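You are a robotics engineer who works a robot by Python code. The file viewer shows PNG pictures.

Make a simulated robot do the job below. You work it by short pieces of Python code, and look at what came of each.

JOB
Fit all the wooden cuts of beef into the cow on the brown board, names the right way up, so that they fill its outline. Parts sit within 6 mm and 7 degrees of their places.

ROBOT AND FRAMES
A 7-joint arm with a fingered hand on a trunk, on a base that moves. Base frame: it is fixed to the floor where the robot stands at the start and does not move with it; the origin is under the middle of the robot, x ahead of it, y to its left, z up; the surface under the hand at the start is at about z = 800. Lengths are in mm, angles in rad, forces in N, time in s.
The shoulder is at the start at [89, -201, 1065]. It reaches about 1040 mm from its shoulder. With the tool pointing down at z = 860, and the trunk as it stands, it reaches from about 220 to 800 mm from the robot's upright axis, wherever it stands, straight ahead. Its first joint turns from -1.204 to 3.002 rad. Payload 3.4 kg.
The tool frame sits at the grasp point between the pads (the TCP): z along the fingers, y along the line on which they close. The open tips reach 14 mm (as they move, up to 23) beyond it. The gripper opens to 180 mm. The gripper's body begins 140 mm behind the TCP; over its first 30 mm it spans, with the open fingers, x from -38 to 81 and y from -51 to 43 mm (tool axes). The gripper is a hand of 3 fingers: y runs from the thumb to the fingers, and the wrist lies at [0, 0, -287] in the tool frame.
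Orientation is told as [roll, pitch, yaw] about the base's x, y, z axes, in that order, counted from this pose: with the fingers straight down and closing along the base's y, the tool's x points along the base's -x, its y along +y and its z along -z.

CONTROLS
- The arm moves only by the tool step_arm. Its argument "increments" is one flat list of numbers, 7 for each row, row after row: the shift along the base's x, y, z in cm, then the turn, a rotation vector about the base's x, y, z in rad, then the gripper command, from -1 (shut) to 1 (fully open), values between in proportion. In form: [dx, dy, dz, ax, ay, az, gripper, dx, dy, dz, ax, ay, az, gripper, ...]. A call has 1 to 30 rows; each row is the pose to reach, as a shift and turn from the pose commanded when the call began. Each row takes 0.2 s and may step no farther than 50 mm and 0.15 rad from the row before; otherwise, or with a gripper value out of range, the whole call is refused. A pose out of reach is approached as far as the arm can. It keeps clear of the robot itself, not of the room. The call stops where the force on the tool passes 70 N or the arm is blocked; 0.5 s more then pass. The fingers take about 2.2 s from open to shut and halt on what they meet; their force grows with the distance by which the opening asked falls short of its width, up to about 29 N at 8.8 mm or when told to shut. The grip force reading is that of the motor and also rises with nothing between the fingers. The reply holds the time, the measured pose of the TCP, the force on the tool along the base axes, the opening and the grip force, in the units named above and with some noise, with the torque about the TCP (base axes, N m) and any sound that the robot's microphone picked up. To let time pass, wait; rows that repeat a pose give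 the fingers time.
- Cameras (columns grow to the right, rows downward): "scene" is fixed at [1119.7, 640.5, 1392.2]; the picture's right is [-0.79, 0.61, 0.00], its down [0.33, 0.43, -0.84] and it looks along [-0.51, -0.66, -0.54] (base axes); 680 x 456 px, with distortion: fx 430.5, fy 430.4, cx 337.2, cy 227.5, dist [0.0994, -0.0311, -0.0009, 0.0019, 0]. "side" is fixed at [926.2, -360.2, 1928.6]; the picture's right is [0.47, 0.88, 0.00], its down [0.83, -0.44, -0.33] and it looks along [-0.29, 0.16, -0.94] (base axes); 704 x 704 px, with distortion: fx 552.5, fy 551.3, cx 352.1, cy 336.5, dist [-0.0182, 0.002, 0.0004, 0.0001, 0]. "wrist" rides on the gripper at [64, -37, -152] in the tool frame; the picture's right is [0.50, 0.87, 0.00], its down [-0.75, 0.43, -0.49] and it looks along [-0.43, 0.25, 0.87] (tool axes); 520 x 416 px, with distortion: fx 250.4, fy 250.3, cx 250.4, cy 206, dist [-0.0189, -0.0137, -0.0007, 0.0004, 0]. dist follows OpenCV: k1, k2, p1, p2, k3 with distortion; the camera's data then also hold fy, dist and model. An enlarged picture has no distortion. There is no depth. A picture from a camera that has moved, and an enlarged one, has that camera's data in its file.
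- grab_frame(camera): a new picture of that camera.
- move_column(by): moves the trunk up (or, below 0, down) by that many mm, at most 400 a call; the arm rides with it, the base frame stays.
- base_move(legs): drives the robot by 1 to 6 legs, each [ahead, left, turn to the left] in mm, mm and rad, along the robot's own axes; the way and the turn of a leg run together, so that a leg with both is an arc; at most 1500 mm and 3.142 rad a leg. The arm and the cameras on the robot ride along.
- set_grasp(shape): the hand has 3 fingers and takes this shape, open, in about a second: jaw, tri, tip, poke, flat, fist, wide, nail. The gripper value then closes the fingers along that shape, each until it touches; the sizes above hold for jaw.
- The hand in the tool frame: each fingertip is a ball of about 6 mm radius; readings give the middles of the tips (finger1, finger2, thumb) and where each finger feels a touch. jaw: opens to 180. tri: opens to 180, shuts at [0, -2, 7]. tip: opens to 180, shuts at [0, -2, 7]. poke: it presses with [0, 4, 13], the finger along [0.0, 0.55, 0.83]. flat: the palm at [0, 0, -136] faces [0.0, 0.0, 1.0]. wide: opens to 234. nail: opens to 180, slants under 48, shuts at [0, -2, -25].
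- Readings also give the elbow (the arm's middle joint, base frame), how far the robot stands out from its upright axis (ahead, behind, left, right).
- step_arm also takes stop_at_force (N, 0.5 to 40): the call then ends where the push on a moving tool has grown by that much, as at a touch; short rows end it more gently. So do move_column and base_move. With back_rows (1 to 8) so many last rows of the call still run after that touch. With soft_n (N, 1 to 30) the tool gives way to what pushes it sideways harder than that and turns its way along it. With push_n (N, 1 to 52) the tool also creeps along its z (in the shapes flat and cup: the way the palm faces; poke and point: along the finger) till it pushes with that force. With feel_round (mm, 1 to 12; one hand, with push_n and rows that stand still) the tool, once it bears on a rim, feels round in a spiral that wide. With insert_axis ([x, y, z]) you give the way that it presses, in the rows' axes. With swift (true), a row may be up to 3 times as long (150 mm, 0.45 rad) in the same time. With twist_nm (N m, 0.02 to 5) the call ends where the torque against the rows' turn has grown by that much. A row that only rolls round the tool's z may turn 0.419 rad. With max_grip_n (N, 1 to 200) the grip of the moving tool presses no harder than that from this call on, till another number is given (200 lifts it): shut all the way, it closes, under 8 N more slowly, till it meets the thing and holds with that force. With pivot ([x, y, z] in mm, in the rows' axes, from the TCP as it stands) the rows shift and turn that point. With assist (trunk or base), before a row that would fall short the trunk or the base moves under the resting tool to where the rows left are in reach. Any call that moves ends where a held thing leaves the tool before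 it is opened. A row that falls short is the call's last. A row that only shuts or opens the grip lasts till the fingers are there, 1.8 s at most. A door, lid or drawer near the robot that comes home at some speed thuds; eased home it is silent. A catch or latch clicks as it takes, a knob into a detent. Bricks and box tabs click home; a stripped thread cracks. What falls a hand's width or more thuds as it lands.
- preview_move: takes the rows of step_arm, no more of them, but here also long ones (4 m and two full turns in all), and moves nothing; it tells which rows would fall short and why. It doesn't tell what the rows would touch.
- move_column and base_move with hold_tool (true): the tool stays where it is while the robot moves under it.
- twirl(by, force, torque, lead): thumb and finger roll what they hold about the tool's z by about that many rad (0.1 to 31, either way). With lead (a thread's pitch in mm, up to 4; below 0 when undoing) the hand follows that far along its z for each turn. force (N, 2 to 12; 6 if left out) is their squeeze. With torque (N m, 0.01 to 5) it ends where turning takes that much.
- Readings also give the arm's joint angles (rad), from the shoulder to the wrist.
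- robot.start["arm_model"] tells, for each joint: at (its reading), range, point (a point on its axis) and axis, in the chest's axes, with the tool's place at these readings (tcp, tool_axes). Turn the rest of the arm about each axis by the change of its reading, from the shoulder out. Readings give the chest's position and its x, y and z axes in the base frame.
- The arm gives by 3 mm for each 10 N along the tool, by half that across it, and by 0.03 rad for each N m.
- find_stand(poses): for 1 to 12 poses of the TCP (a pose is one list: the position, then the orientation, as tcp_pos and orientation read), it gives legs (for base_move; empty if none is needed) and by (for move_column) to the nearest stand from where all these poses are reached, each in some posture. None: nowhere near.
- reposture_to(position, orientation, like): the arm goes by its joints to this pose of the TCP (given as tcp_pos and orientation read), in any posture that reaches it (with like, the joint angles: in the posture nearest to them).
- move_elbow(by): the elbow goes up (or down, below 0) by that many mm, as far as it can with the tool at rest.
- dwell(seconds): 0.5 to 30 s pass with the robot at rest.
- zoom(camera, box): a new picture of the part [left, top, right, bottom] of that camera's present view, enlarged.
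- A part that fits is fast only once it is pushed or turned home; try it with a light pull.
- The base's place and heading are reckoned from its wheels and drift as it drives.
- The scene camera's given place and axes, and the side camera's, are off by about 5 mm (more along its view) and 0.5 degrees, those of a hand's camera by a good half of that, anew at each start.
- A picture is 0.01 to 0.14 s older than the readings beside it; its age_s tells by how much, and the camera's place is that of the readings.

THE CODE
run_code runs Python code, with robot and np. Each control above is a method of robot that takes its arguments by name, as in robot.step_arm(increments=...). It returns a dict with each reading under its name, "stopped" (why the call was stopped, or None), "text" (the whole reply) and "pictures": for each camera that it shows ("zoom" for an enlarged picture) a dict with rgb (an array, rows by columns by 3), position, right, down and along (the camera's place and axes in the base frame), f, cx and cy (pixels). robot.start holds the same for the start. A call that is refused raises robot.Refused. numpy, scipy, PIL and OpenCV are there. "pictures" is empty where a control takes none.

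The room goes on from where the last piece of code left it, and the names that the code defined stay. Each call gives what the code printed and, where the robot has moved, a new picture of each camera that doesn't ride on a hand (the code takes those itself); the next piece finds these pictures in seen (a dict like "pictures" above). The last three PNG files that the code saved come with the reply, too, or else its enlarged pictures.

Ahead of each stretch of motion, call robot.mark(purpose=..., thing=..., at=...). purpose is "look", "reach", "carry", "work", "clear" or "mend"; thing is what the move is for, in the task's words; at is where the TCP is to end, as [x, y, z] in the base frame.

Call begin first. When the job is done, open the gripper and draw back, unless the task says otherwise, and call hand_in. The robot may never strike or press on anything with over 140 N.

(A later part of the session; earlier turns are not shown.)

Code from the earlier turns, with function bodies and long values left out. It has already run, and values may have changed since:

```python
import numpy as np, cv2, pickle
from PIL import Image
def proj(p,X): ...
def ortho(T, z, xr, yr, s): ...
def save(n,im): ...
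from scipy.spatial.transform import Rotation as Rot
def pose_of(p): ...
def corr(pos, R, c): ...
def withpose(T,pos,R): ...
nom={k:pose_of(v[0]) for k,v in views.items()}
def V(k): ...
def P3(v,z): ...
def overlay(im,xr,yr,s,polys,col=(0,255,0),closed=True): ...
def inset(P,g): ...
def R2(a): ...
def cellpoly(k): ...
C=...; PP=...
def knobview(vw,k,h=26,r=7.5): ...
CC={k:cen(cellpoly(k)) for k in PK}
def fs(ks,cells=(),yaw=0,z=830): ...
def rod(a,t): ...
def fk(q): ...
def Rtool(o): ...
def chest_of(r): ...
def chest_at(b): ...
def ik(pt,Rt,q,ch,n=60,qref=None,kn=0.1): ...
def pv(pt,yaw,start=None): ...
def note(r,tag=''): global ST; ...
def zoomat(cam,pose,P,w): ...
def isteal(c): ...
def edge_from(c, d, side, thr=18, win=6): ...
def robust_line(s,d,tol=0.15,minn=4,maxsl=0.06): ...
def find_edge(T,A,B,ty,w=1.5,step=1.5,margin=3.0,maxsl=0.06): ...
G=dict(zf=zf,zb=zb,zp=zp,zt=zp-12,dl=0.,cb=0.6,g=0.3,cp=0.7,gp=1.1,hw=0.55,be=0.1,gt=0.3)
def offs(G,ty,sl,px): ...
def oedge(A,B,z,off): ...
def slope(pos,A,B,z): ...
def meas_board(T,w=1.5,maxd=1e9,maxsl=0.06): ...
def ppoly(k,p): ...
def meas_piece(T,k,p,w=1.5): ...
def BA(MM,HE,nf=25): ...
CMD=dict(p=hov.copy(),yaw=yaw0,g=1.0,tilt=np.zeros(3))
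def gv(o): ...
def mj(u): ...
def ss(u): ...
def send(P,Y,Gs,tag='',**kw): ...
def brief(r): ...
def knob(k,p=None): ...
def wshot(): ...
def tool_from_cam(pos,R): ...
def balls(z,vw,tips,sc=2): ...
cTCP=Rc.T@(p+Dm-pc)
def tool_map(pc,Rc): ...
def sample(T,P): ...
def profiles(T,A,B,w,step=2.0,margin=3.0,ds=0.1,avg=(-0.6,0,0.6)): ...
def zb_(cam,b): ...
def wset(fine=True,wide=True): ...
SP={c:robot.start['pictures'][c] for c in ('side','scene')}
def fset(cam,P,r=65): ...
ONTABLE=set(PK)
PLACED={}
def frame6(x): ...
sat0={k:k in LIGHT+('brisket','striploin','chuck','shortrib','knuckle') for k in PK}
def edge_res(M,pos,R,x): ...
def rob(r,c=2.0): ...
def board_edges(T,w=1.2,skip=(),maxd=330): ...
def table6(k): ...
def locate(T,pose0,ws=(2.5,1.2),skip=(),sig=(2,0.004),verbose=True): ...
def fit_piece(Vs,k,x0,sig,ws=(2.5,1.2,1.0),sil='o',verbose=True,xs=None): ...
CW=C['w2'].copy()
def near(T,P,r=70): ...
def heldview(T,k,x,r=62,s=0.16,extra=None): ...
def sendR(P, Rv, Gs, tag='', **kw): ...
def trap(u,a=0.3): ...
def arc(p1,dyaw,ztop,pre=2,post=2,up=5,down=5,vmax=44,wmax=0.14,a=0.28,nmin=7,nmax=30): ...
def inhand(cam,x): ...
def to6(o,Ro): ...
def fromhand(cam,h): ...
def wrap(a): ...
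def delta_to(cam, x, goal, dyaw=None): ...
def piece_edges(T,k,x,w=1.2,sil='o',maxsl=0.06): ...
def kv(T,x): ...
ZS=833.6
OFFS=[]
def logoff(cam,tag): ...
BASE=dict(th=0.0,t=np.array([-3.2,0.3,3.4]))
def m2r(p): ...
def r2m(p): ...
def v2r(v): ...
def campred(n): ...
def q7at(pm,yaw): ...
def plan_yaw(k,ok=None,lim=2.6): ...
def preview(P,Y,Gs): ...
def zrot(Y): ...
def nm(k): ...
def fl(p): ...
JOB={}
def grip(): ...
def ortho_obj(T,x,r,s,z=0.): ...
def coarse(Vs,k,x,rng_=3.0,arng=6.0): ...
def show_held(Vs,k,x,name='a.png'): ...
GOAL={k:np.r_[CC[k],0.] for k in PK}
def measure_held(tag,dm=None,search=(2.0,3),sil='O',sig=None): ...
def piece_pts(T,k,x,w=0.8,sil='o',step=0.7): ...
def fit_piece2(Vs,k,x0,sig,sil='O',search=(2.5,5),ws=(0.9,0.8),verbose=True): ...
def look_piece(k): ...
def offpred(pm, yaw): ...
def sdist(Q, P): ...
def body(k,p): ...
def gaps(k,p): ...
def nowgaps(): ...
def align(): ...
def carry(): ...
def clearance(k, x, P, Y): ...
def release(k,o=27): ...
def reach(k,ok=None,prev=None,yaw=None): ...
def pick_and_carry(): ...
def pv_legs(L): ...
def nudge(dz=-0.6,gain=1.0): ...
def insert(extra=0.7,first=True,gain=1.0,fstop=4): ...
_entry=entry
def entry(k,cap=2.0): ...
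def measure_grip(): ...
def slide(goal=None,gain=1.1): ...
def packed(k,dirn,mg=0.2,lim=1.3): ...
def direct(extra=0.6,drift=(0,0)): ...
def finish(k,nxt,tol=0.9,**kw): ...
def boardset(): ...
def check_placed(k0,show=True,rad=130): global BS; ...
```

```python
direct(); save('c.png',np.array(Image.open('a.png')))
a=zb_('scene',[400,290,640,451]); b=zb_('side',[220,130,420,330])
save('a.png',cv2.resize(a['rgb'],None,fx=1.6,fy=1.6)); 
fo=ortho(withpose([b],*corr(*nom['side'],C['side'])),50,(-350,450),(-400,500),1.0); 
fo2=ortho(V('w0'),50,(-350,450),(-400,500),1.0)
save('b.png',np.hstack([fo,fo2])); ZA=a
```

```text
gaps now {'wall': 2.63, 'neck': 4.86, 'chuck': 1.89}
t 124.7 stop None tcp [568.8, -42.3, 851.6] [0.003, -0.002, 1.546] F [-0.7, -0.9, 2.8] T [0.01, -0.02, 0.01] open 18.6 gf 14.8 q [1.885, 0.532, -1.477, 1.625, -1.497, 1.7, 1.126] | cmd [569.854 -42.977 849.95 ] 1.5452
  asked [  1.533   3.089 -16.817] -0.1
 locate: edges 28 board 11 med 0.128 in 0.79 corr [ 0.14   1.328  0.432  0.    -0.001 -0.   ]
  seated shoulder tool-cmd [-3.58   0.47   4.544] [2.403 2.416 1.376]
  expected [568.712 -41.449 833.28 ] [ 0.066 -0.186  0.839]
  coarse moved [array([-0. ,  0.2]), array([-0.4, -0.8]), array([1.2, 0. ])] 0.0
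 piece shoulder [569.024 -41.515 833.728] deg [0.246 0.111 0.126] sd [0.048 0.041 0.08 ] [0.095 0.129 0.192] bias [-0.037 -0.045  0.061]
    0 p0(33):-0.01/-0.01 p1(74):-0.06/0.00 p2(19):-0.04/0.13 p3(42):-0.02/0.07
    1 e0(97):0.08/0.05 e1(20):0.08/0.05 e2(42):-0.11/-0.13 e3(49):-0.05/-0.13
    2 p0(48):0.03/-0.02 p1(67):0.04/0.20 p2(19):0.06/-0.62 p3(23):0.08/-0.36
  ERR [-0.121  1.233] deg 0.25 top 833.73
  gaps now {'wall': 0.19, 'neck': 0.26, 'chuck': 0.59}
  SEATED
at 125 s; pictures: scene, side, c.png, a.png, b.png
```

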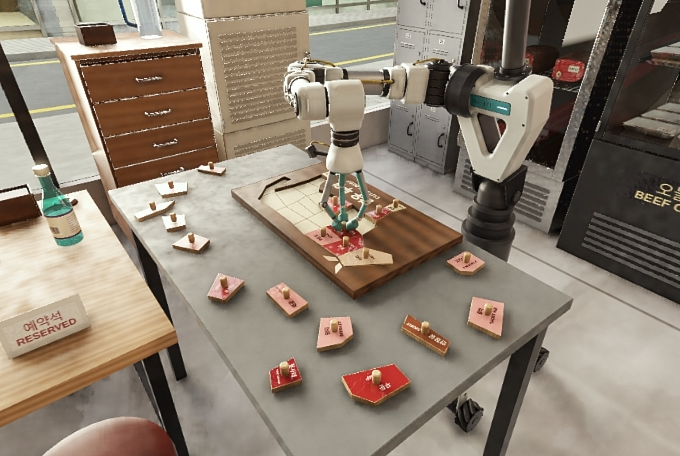

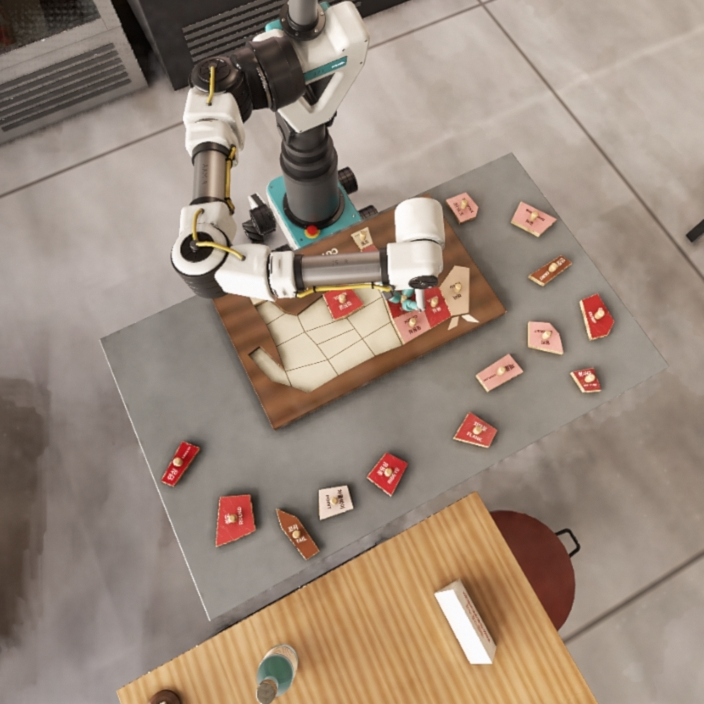

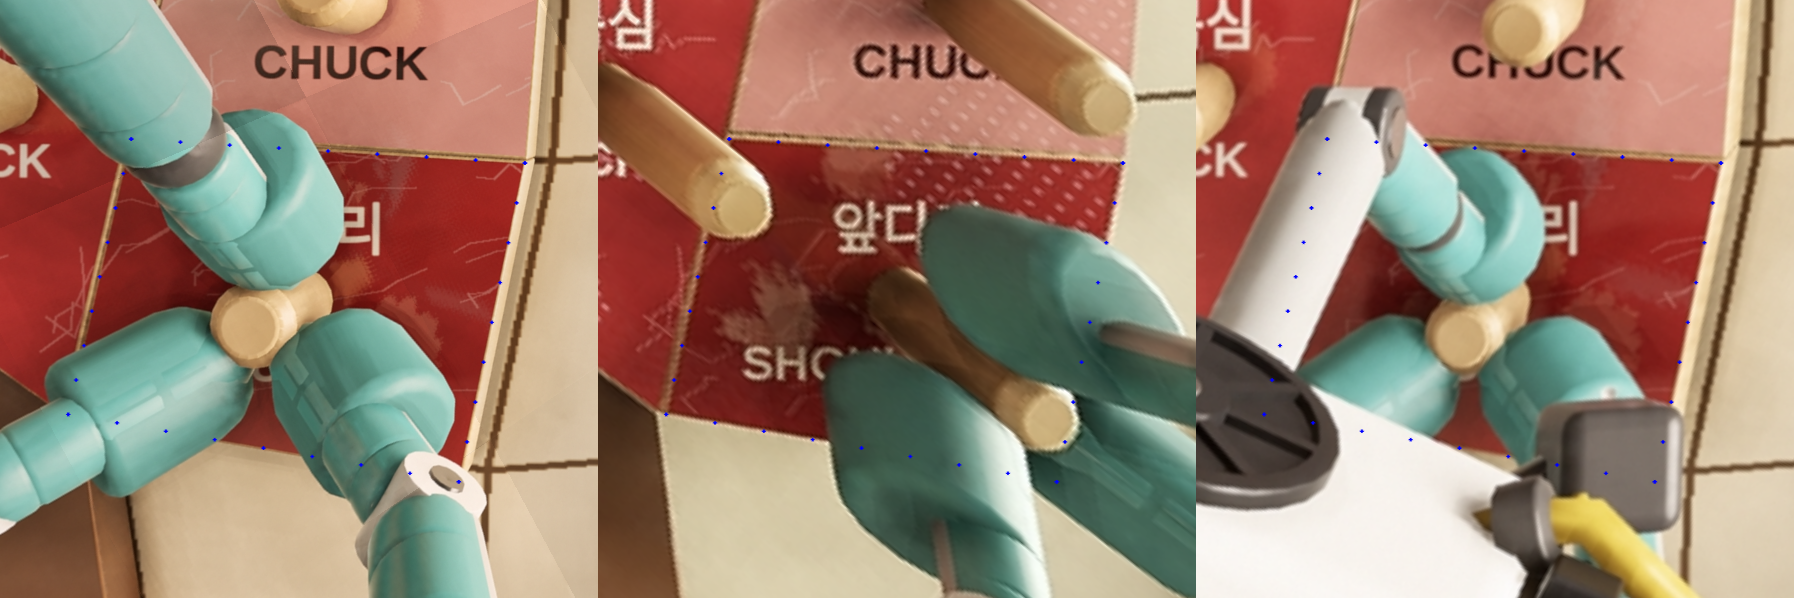

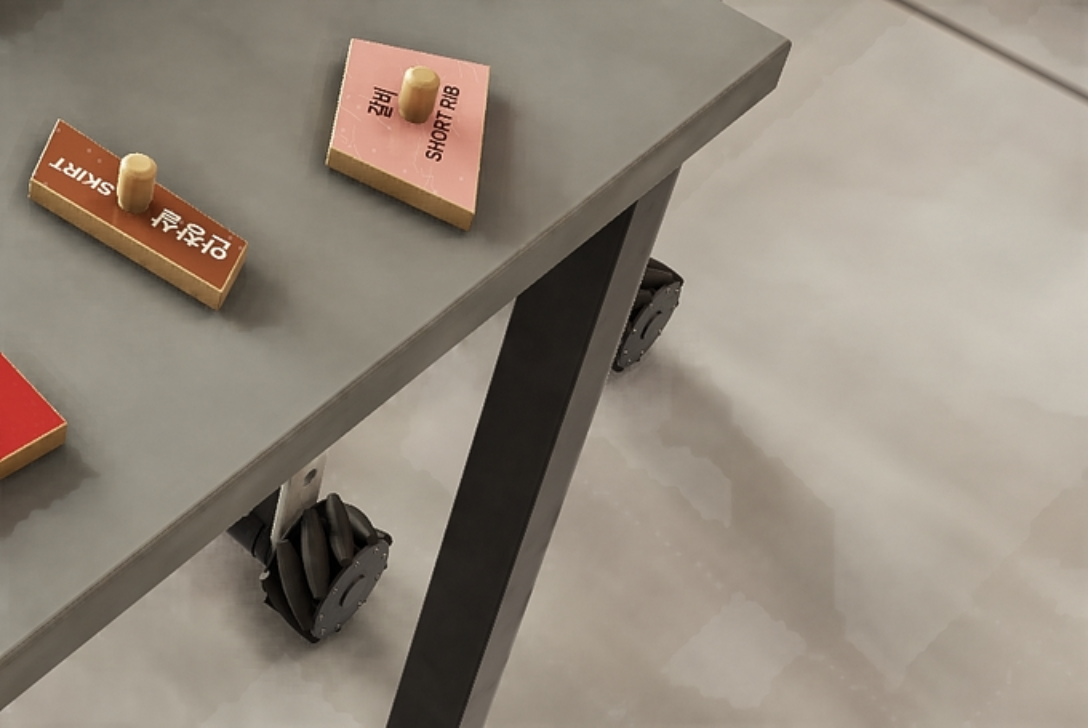

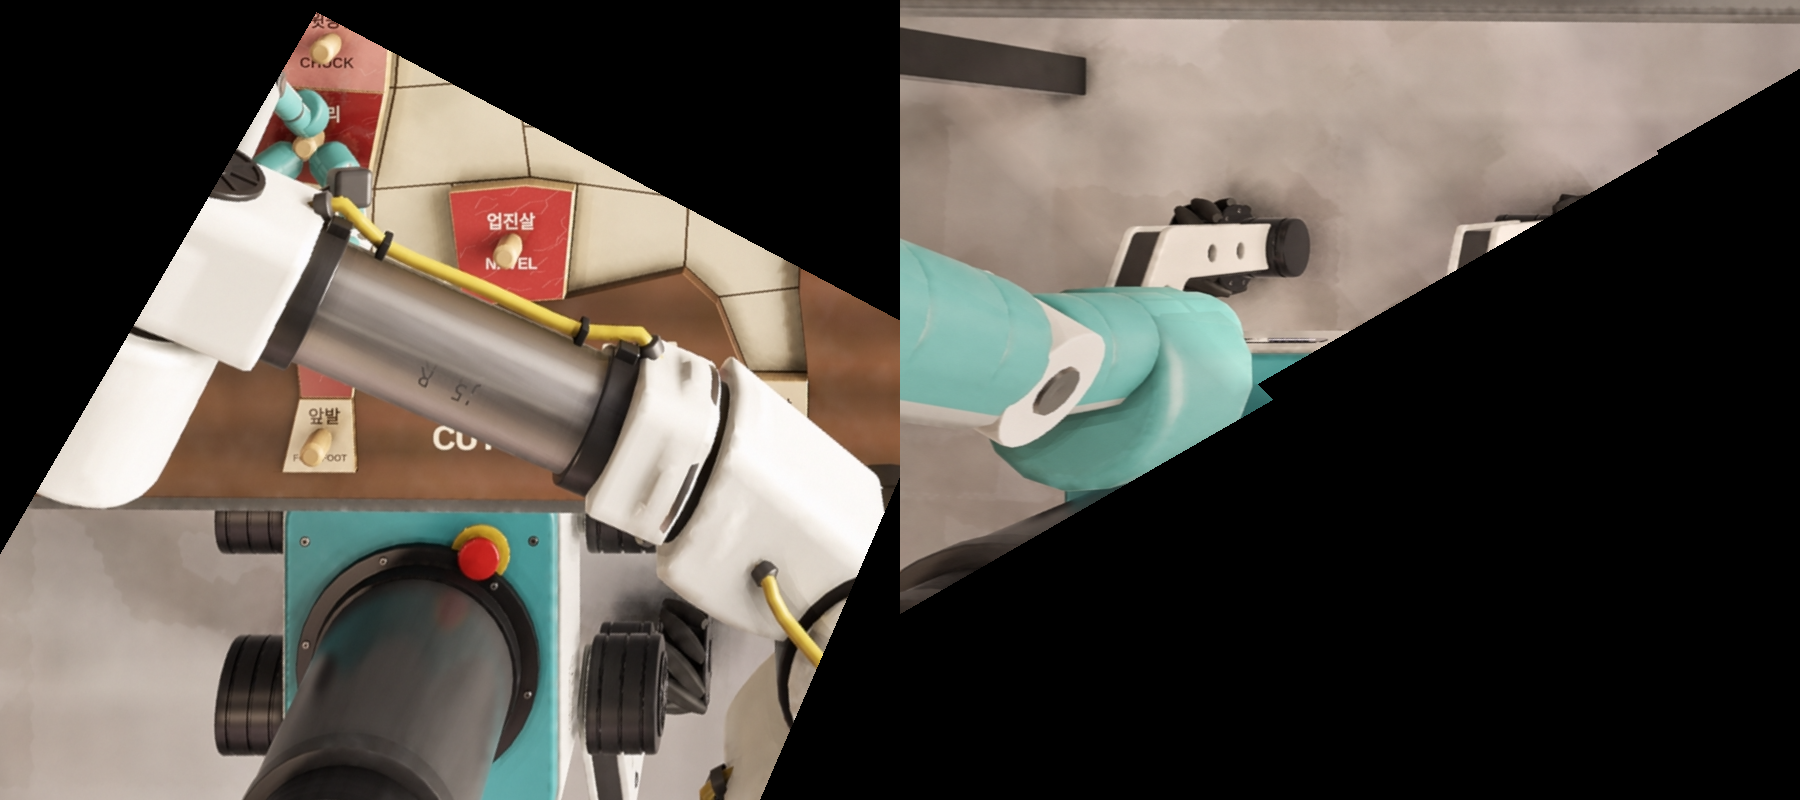

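```python
bnow=np.array(ST['robot x, y, heading']); bB=np.array([111.6,54.7,0.307])
def asnow(p):  # a point of the room, as it would lie for the robot at stand B
    q=R2(-bB[2])@(np.array(p[:2])+[3,0]-bB[:2]); return np.r_[bnow[:2]+R2(bnow[2])@q,p[2]]
ORDER=['hindshank','knuckle','flank','tail','rump','round','ribeye','striploin','tenderloin','skirt','brisket','point','shortrib']
for k in ORDER:
    a,b=asnow(P3(PP[k],835)),asnow(P3(CC[k],850)); up=np.array([0,0,1.])
    qa_=q7at(r2m(a),0); qb_=q7at(r2m(b),0); y=(qa_[0]+qb_[0])/2
    print(k,np.round(qa_[1][[1,3]],2),np.round(qb_[1][[1,3]],2),pv_legs([(CMD['p']+45*up,CMD['yaw']),(a+60*up,y),(a,y),(a+65*up,y),(b+50*up,y),(b,y),(b+45*up,y),(CMD['p']+45*up+[150,0,0],y)]))
```

```text
hindshank [0.18 0.54] [2.33 2.35] every row is in reach
knuckle [0.31 2.14] [2.15 2.26] every row is in reach
flank [0.84 1.14] [1.93 2.36] every row is in reach
tail [1.14 0.52] [2.06 1.99] every row is in reach
rump [0.11 0.82] [1.77 1.95] every row is in reach
round [1.38 0.67] [1.94 2.11] every row is in reach
ribeye [1.15 1.13] [1.4  2.09] every row is in reach
striploin [0.75 1.4 ] [1.58 2.05] every row is in reach
tenderloin [1.81 1.09] [1.68 2.16] every row is in reach
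skirt [0.27 1.42] [1.77 2.25] every row is in reach
brisket [0.47 1.27] [1.22 2.39] every row is in reach
point [1.24 0.95] [1.45 2.44] every row is in reach
shortrib [0.13 1.62] [1.47 2.26] every row is in reach
at 125 s; pictures: scene, side
```

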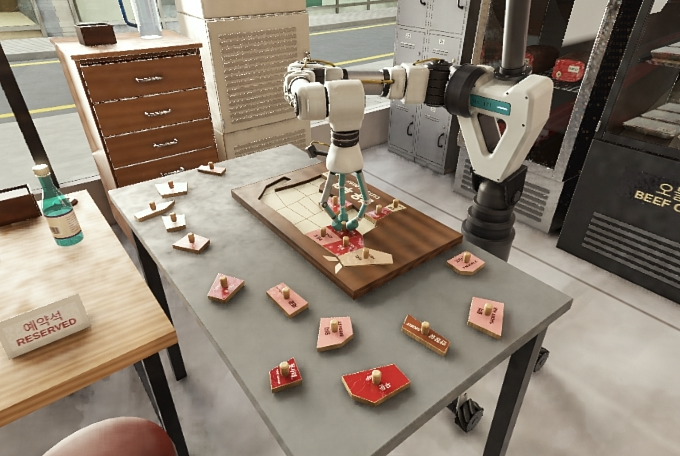

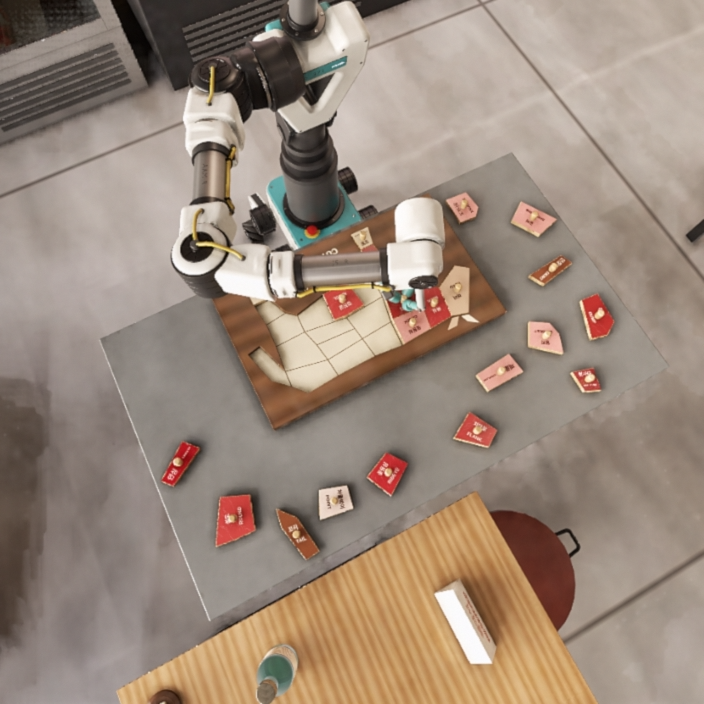

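```python
release('shoulder')
p0=CMD['p'].copy(); robot.mark(purpose='clear',thing='shoulder piece',at=fl(p0+[0,0,55]))
r=sendR([p0+[0,0,55*ss(i/4)] for i in range(1,5)],zrot([0]*4),[gv(27),gv(27),gv(30),gv(32)],'lift'); brief(r)
th=bB[2]-bnow[2]; D=R2(-bnow[2])@(bB[:2]-bnow[:2]); leg=np.linalg.solve(np.array([[np.sin(th),-(1-np.cos(th))],[1-np.cos(th),np.sin(th)]])/th,D)
pe=np.r_[bB[:2]+R2(th)@(CMD['p'][:2]-bnow[:2]),CMD['p'][2]]; print(leg,th,pe)
robot.mark(purpose='reach',thing='hind shank piece',at=fl(pe))
r=note(robot.base_move(legs=[[float(leg[0]),float(leg[1]),float(th)]]),'drive'); print(r['text'])
b1=np.array(r['robot x, y, heading']); dth=b1[2]-bnow[2]
CMD['p']=np.r_[b1[:2]+R2(dth)@(CMD['p'][:2]-bnow[:2]),CMD['p'][2]]; CMD['yaw']+=dth; CMD['R']=rod([0,0,1],dth)@CMD['R']; print(CMD)
Tb=wset(fine=False); nb=pose_of(Tb[0])
xr,yr=(450,950),(-100,450); im=ortho(withpose(Tb,*campred(nb)),G['zp'],xr,yr,0.5)
save('a.png',overlay(im,xr,yr,0.5,[ppoly(k,PP[k]) for k in ONTABLE]))
```

```text
released 27.2 [0.2, 0.2, 0.3]
t 127.4 stop None tcp [566.9, -42.6, 906.5] [0.003, 0.0, 1.546] F [0.0, 0.2, -0.6] T [0.01, -0.01, -0.04] open 33.5 gf 0.0 q [1.976, 0.52, -1.457, 1.59, -1.421, 1.765, 1.117] | cmd [569.854 -42.977 904.95 ] 1.5452
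[123.6    36.735] 0.3 [672.604 183.986 904.95 ]
time_s: 129.3
tcp_pos: [673.6, 178.2, 907.0]
orientation: [0.004, -0.002, 1.845]
contact_force: [0.4, -0.1, -0.5]
torque: [0.0, 0.01, 0.02]
opening: 33.5
grip_force: 0.0
shape: jaw
fingertips: [[19.0, 12.3, 6.7], [-18.7, 11.3, 7.0], [0.3, -21.5, 7.6]]
joint angles: [1.976, 0.52, -1.456, 1.592, -1.419, 1.765, 1.117]
elbow: [636.0, -169.0, 1123.4]
trunk travel left (down, up): [-172.0, 370.0]
robot x, y, heading: [114.6, 55.7, 0.301]
stands out: [678.0, 280.0, 259.0, 443.0]
chest position: [191.2, 73.8, 1066.6]
chest axes: [[0.9277, 0.2866, -0.2394], [-0.2944, 0.9557, 0.0034], [0.2297, 0.0674, 0.9709]]
{'p': array([676.37 , 181.618, 904.95 ]), 'yaw': np.float64(1.8392376245973474), 'g': -0.6444444444444444, 'tilt': array([0., 0., 0.]), 'R': array([[ 0.265, -0.964,  0.   ],
       [-0.964, -0.265,  0.   ],
       [ 0.   ,  0.   , -1.   ]])}
at 129 s; pictures: scene, side, a.png
```

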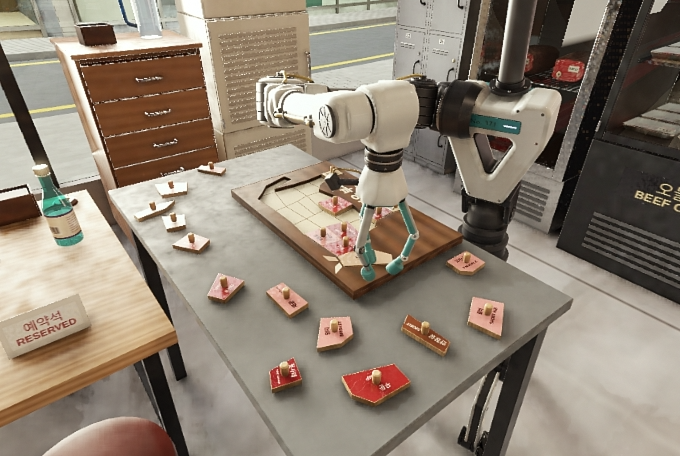

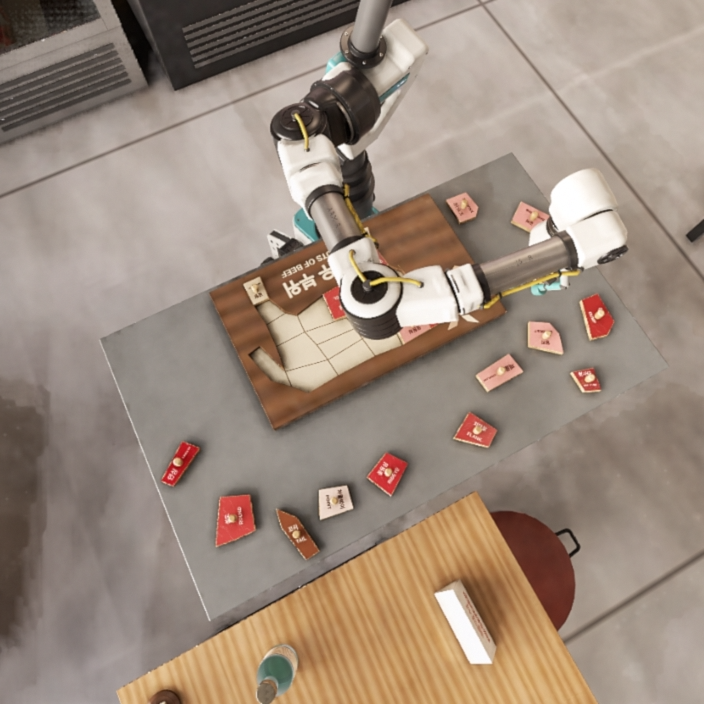

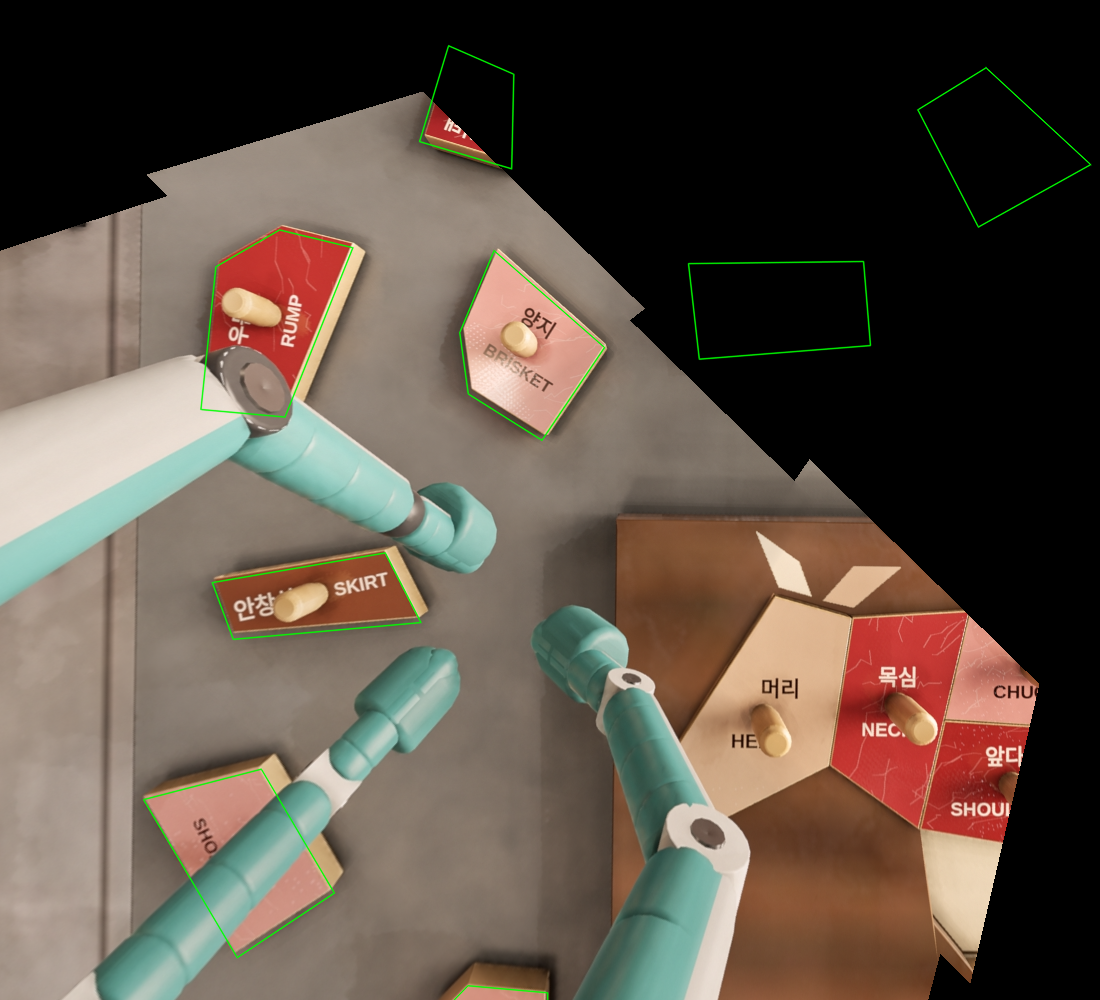

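```python
cp_=campred(nb); cam,_=locate(Tb,(cp_[0]+[-1.5,1,0],cp_[1]),ws=(4,2,1.2),sig=(3,0.006))
print(cam[0]-cp_[0],Rot.from_matrix(cam[1]@cp_[1].T).as_rotvec())
OLD=OFFS.copy(); BASE['i0']=len(OFFS); logoff(cam,'drive')
BASE['c']=(cam[0]-cp_[0])*0.7
reach('hindshank',ok=lambda y:True)
```

```text
locate: edges 26 board 2 med 0.053 in 0.92 corr [-0.144  0.386  1.124  0.002  0.003 -0.004]
[-2.041  1.729 -0.78 ] [-0.002 -0.001  0.005]
  drive tool-cmd [-8.415 -0.974  5.165] [ 1.832  4.937 11.662]
plan hindshank yaw 2.06 rot -2.74 q7 0.18 2.59 q4 0.56 2.35 q2 0.19 2.34 err 0.0 0.0
t 132.4 stop None tcp [900.1, 213.1, 835.9] [0.002, -0.002, 2.065] F [-0.2, 0.5, -1.1] T [0.02, 0.0, 0.01] open 32.1 gf 0.1 q [1.888, 0.175, -1.532, 0.546, -1.576, 1.665, 0.178] | cmd [903.121 214.552 832.748] 2.06
 locate: edges 16 board 6 med 0.049 in 0.97 corr [-0.276  3.095  0.451  0.001  0.004 -0.006]
  pre hindshank tool-cmd [-9.087  1.612  6.844] [ 1.319  4.732 11.059]
  piece seen off by [0.341 0.289]
  centring shift [ 1.019 -2.303 -1.679]
at 132 s; pictures: scene, side, a.png
```

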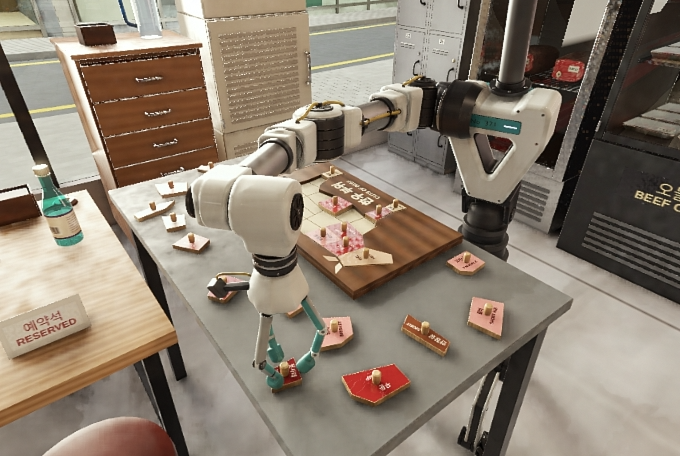

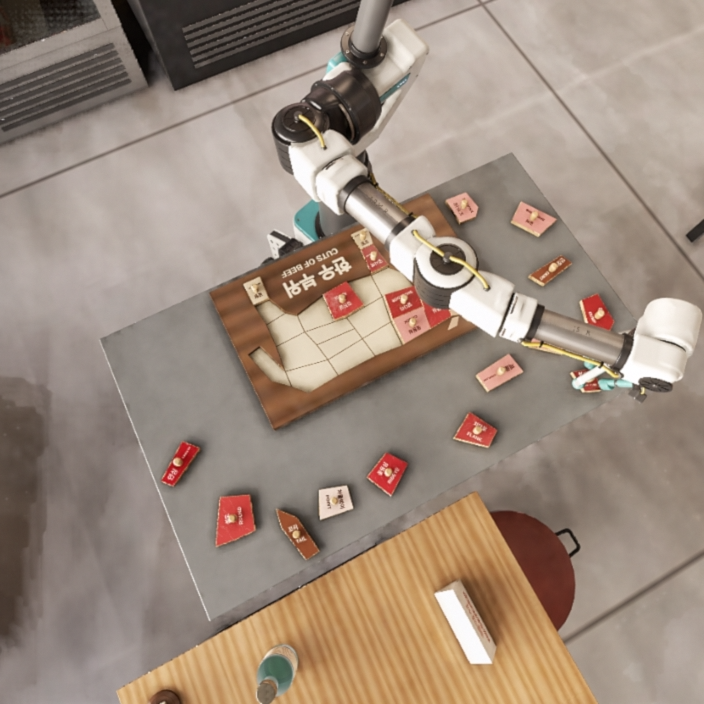

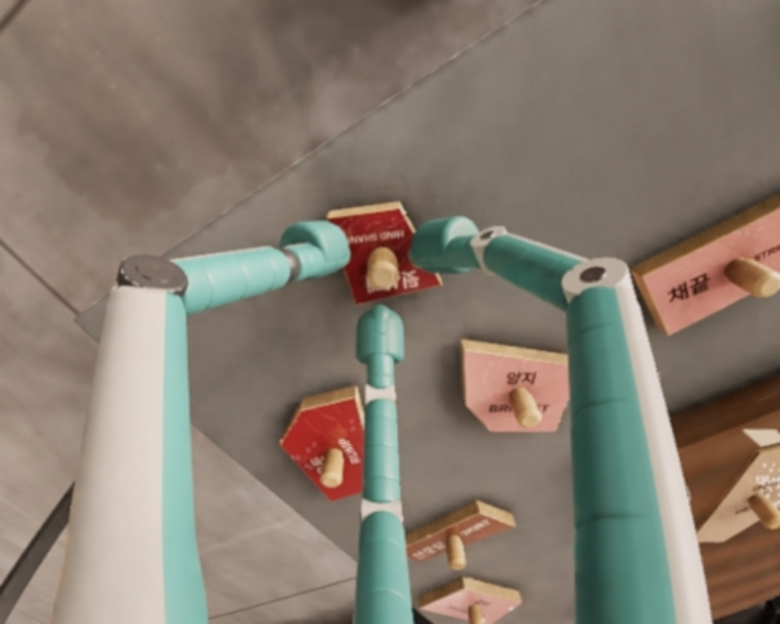

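```python
BASE['th']=0.006; BASE['t']=tool_map(*JOB['cam'])[0]-rod([0,0,1],0.006)@CMD['p']
def campred(n):
    R=rod([0,0,1],BASE['th'])@corr(*n,CW)[1]; p=rod([0,0,1],BASE['th'])@CMD['p']; tm=p+offpred(r2m(CMD['p']),CMD['yaw'])
    return tm-R@cTCP,R
def offpred(pm,yaw):
    Rz=rod([0,0,1],BASE['th']); i0=BASE.get('i0',0); O=OFFS
    f=lambda p,y,new:np.array([1.0*new,(p[0]-550)/300*new,(p[1]+100)/300*new,1.0*(not new),(p[0]-550)/300*(not new),(p[1]+100)/300*(not new),np.cos(y),np.sin(y)])
    A=np.array([f(o[3],o[2],i>=i0) for i,o in enumerate(O)]); B=np.array([o[3]-(Rz@o[1] if i>=i0 else o[1]) for i,o in enumerate(O)])
    w=np.array([(1/(0.5+np.linalg.norm(o[3][:2]-pm[:2])/300) if i>=i0 else 0.6)*(0.3 if o[0].startswith('seated') else 1) for i,o in enumerate(O)])
    co=np.linalg.lstsq(np.vstack([A*w[:,None],np.diag([0.001,.7,.7,0.001,.3,.3,.7,.7])]),np.vstack([B*w[:,None],np.zeros((8,3))]),rcond=None)[0]
    return f(pm,yaw,True)@co
packed('hindshank',(-1,0),mg=0.3,lim=0.8)
entry=lambda k,cap=2.0,_e=_entry: (JOB.update(e=_e(k,cap)),JOB.update(room=min(gaps(k,JOB['e']).values())),JOB['e'])[2]
pick_and_carry()
```

```text
goal hindshank [-0.109 -0.045] -0.17
t 134.1 stop None tcp [901.7, 211.0, 833.0] [0.004, -0.002, 2.065] F [-0.5, 0.0, -0.1] T [-0.03, 0.01, 0.02] open 10.7 gf 15.0 q [1.885, 0.18, -1.532, 0.55, -1.578, 1.662, 0.176] | cmd [904.127 212.242 831.068] 2.06
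  touch [[5.4, 3.2, 7.0], [-5.1, 4.3, 6.7], [-0.2, -7.3, 5.7]]
 locate: edges 12 board 5 med 0.062 in 0.96 corr [ 0.264 -1.233  0.883 -0.     0.001  0.001]
  grip hindshank tool-cmd [-8.745  0.989  5.477] [ 0.756  5.253 10.867]
  coarse moved [array([-0.8, -0.3]), array([-1.3, -0.5]), array([-0.9, -0.1])] 3.0
 piece hindshank [895.867 213.924 817.123] deg [159.954   1.039  -0.39 ] sd [0.036 0.033 0.072] [0.094 0.217 0.231] bias [0.033 0.023 0.029]
    0 O0(27):0.03/0.01 p0(21):-0.04/-0.08 O1(23):0.13/0.11 p1(21):-0.06/-0.02 p2(45):-0.05/-0.07 p3(16):0.10/0.06
    1 O0(11):0.01/-0.03 p0(16):0.02/0.02 p1(62):0.00/-0.01 p2(19):0.03/0.01 O3(14):-0.14/0.35 p3(16):-0.18/0.06
    2 O0(34):0.10/0.10 p0(31):-0.11/-0.16 p2(43):0.02/0.06 p3(30):0.02/-0.04
  piece in tool [-0.313 -0.841 19.42 ] turned by 3.17
  entry offset [1.09  0.292] 0.17 {'wall': 0.74, 'hindfoot': 1.35} | at goal {'wall': 0.5, 'hindfoot': 0.3}
t 140.5 stop None tcp [456.6, -306.9, 864.8] [0.001, -0.002, -0.727] F [0.3, -0.1, -0.4] T [0.02, -0.03, -0.02] open 11.2 gf 15.1 q [1.609, 2.286, -1.169, 2.36, -1.309, 1.648, 2.707] | cmd [ 458.384 -303.388  863.078] -0.7317
 locate: edges 31 board 24 med 0.083 in 0.82 corr [ 1.817  1.651  1.325  0.001  0.    -0.   ]
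  hover hindshank tool-cmd [-3.546  0.761  5.423] [ 0.472 -3.306 10.764]
  expected [ 454.582 -303.456  849.08 ] [-0.005 -1.145  0.118]
  coarse moved [array([-0. , -0.2]), array([-0.8, -1. ]), array([-0.4,  0.4])] 1.5
 piece hindshank [ 454.366 -303.636  849.552] deg [ 1.441 -1.491  0.295] sd [0.053 0.04  0.121] [0.132 0.261 0.353] bias [0.032 0.073 0.064]
    0 O0(28):-0.08/-0.10 p0(22):0.09/0.07 O1(23):0.07/0.09 p1(21):-0.05/0.00 p2(45):-0.01/-0.02 p3(16):0.07/-0.16
    1 e0(55):0.27/0.10 e3(35):0.43/-0.21
    2 p0(26):0.03/-0.18 p1(41):-0.07/0.01 O3(21):0.11/0.35 p3(25):-0.00/0.03
  ERR [3.022 1.478] deg 1.61 top 849.55
  gaps now {'wall': -0.23, 'hindfoot': 3.0}
at 141 s; pictures: scene, side, c.png, a.png
```

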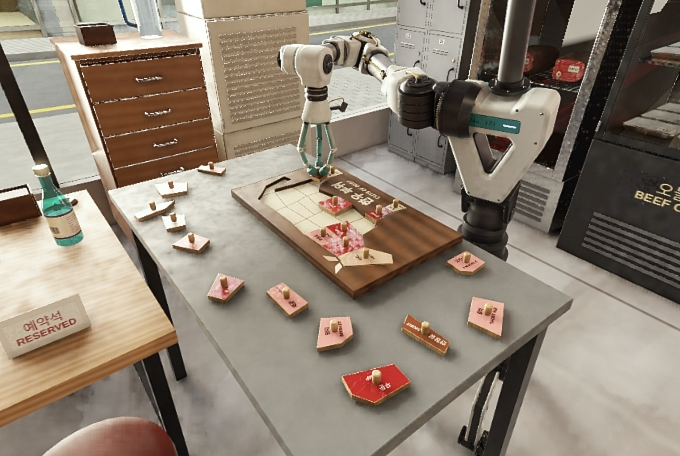

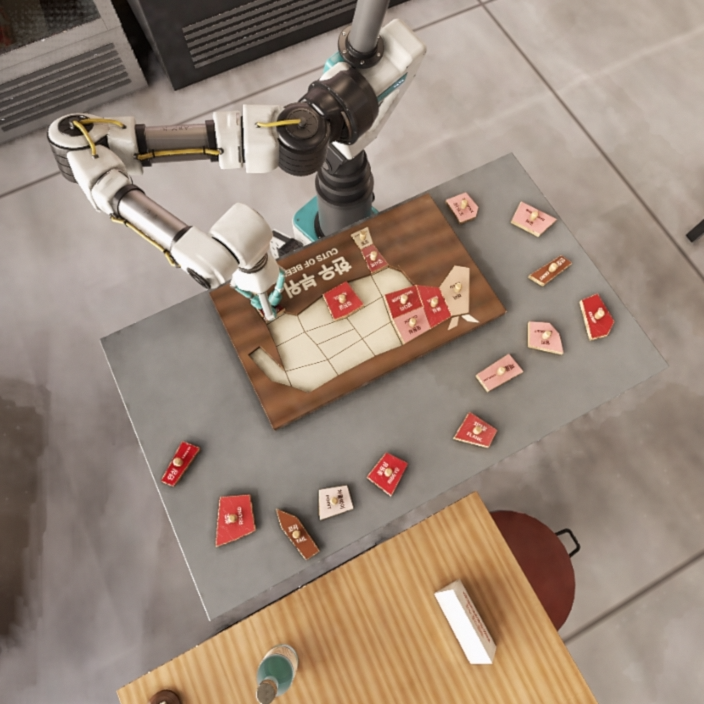

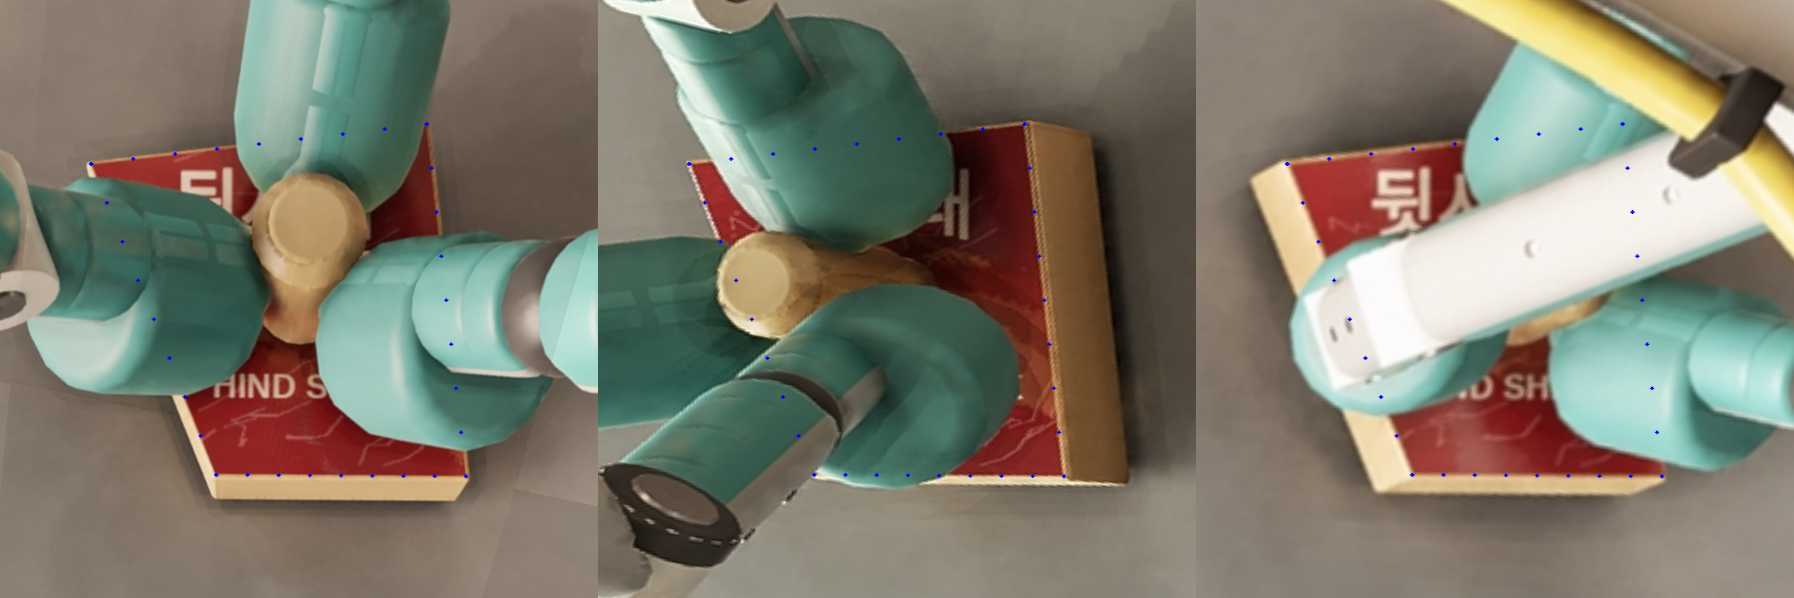

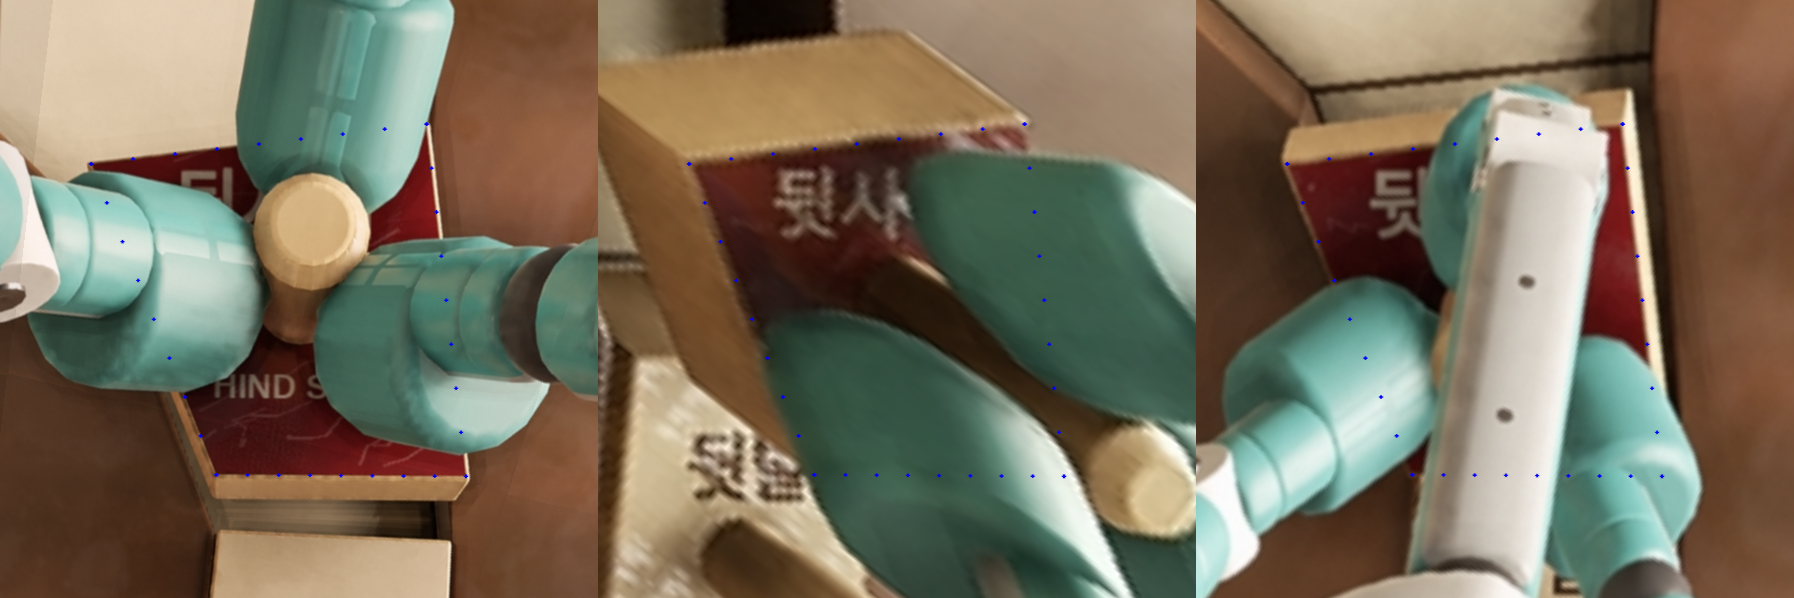

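```python
def best_at(k,dx=None,dy=None):
    g=GOAL[k]; best=None
    for a in ([dx] if dx is not None else np.arange(-2,2.01,0.1)):
        for b in ([dy] if dy is not None else np.arange(-2,2.01,0.1)):
            for c in np.radians([-0.6,-0.3,0,0.3,0.6]):
                p=np.r_[g[:2]+[a,b],c]; m=min(gaps(k,p).values())
                if best is None or m>best[0]: best=(m,p)
    print('entry',best[1][:2]-g[:2],np.degrees(best[1][2]),best[0]); return best[1]
def align(e=None):
    k=JOB['k']; e=JOB['e'] if e is None else e; JOB['e']=e; zt=844.6 if len(gaps(k,e))==1 else 846.4
    d,dy=delta_to(JOB['cam'],JOB['x'],np.r_[e[:2],zt,e[2]]); dr=v2r(d); p0=CMD['p'].copy()
    ul=[0.45,0.9,1]; uz=[0.3,0.7,1]
    r=sendR([p0+dr*[a,a,b] for a,b in zip(ul,uz)],zrot([dy*a for a in ul]),[-1]*3,'align '+k); brief(r); print('  asked',d,round(np.degrees(dy),2))
    measure_held('mouth',d,search=(1.2,1.5)); return nowgaps()
gp_=align(best_at('hindshank',dx=3.0))
if gp_>0.1: insert(first=gp_<0.6)
```

```text
entry [3.  0.8] 0.0 0.9786150963682705
t 141.4 stop None tcp [454.0, -307.0, 861.7] [0.002, 0.001, -0.752] F [0.5, -1.0, 0.4] T [0.0, 0.01, 0.0] open 11.2 gf 14.9 q [1.604, 2.292, -1.183, 2.361, -1.316, 1.635, 2.724] | cmd [ 458.388 -304.08   859.924] -0.7569
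  asked [ 0.008 -0.692 -3.154] -1.44
 locate: edges 30 board 22 med 0.064 in 0.9 corr [ 1.079 -0.592  0.554  0.002 -0.01   0.02 ]
  mouth hindshank tool-cmd [-4.113  0.495  4.505] [ 2.001 -1.608 13.343]
  expected [ 453.748 -304.553  845.479] [ 0.149 -1.392  0.427]
  coarse moved [array([ 0. , -0.2]), array([-0.4, -0.4]), array([-0.2,  0.6])] 0.0
 piece hindshank [ 453.67  -304.514  845.699] deg [ 0.19  -1.36   0.727] sd [0.051 0.04  0.115] [0.131 0.236 0.335] bias [0.042 0.052 0.071]
    0 O0(28):-0.07/-0.10 p0(23):0.10/0.06 O1(24):0.10/0.07 p1(21):-0.03/-0.02 p2(45):0.01/-0.01 p3(17):0.03/-0.18
    1 e0(54):0.33/0.14 O1(5):-0.21/0.02 e3(28):0.24/-0.29
    2 p0(28):0.01/-0.06 p1(34):-0.09/-0.05 O3(24):0.29/0.26 p3(25):-0.01/0.02
  ERR [2.266 0.618] deg 0.36 top 845.7
  gaps now {'wall': 0.78, 'hindfoot': 2.46}
t 143.9 stop stopped in row 8: the force on the tool changed by as much as was asked; the commanded pose now lies on the row's line, as far along as the tool got tcp [452.4, -307.4, 847.8] [0.001, 0.0, -0.757] F [0.1, -0.5, 1.3] T [0.01, -0.01, 0.01] open 11.3 gf 15.2 q [1.602, 2.306, -1.223, 2.374, -1.34, 1.602, 2.723] | cmd [ 456.125 -304.689  847.122] -0.7631
  asked [ -2.259  -0.622 -12.802] -0.36
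 locate: edges 32 board 23 med 0.064 in 0.91 corr [ 0.491  0.149 -0.798 -0.    -0.003  0.006]
  seated hindshank tool-cmd [-4.327  0.655  5.276] [ 2.86  -1.823 12.655]
  expected [ 451.191 -304.943  833.666] [-0.208 -1.305  0.725]
  coarse moved [array([0.4, 0.6]), array([-0.6,  1.8]), array([-1. ,  0.4])] -0.5
 piece hindshank [ 451.348 -304.854  833.652] deg [-0.087 -0.485  0.123] sd [0.05  0.042 0.114] [0.146 0.316 0.336] bias [0.039 0.109 0.002]
    0 p0(21):0.08/-0.01 p1(20):0.01/0.01 p2(45):0.05/-0.03 p3(15):0.00/-0.12
    1 e0(40):-0.29/0.57 e3(23):0.79/0.71
    2 p0(27):-0.05/-0.09 p1(29):0.01/0.01 p2(5):-0.14/-0.02 p3(24):0.13/0.07
  ERR [0.028 0.4  ] deg 0.08 top 833.65
  gaps now {'wall': 0.23, 'hindfoot': 0.3}
  NOT SEATED? time_s: 143.9
tcp_pos: [452.4, -307.4, 847.8]
orientation: [0.001, 0.0, -0.757]
contact_force: [0.1, -0.5, 1.3]
torque: [0.01, -0.01, 0.01]
opening: 11.3
grip_force: 15.2
shape: jaw
fingertips: [[8.9, 4.7, 6.3], [-7.9, 5.6, 6.8], [0.2, -10.8, 6.0]]
touch: [[5.5, 3.1, 6.6], [-4.9, 4.5, 7.2], [-0.3, -7.7, 5.9]]
joint angles: [1.602, 2.306, -1.223, 2.374, -1.34, 1.602, 2.723]
elbow: [134.0, -471.2, 1121.9]
joints allow a turn about the tool's z of: [0.349, -5.76]
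trunk travel left (down, up): [-172.0, 371.0]
robot x, y, heading: [114.6, 55.7, 0.301]
stands out: [308.0, 283.0, 259.0, 591.0]
chest position: [189.5, 69.3, 1064.9]
chest axes: [[0.9281, 0.2871, -0.2371], [-0.2942, 0.9557, 0.0056], [0.2282, 0.0646, 0.9715]]
stopped in row 8: the force on the tool changed by as much as was asked; the commanded pose now lies on the row's line, as far along as the tool got
at 144 s; pictures: scene, side, a.png
```

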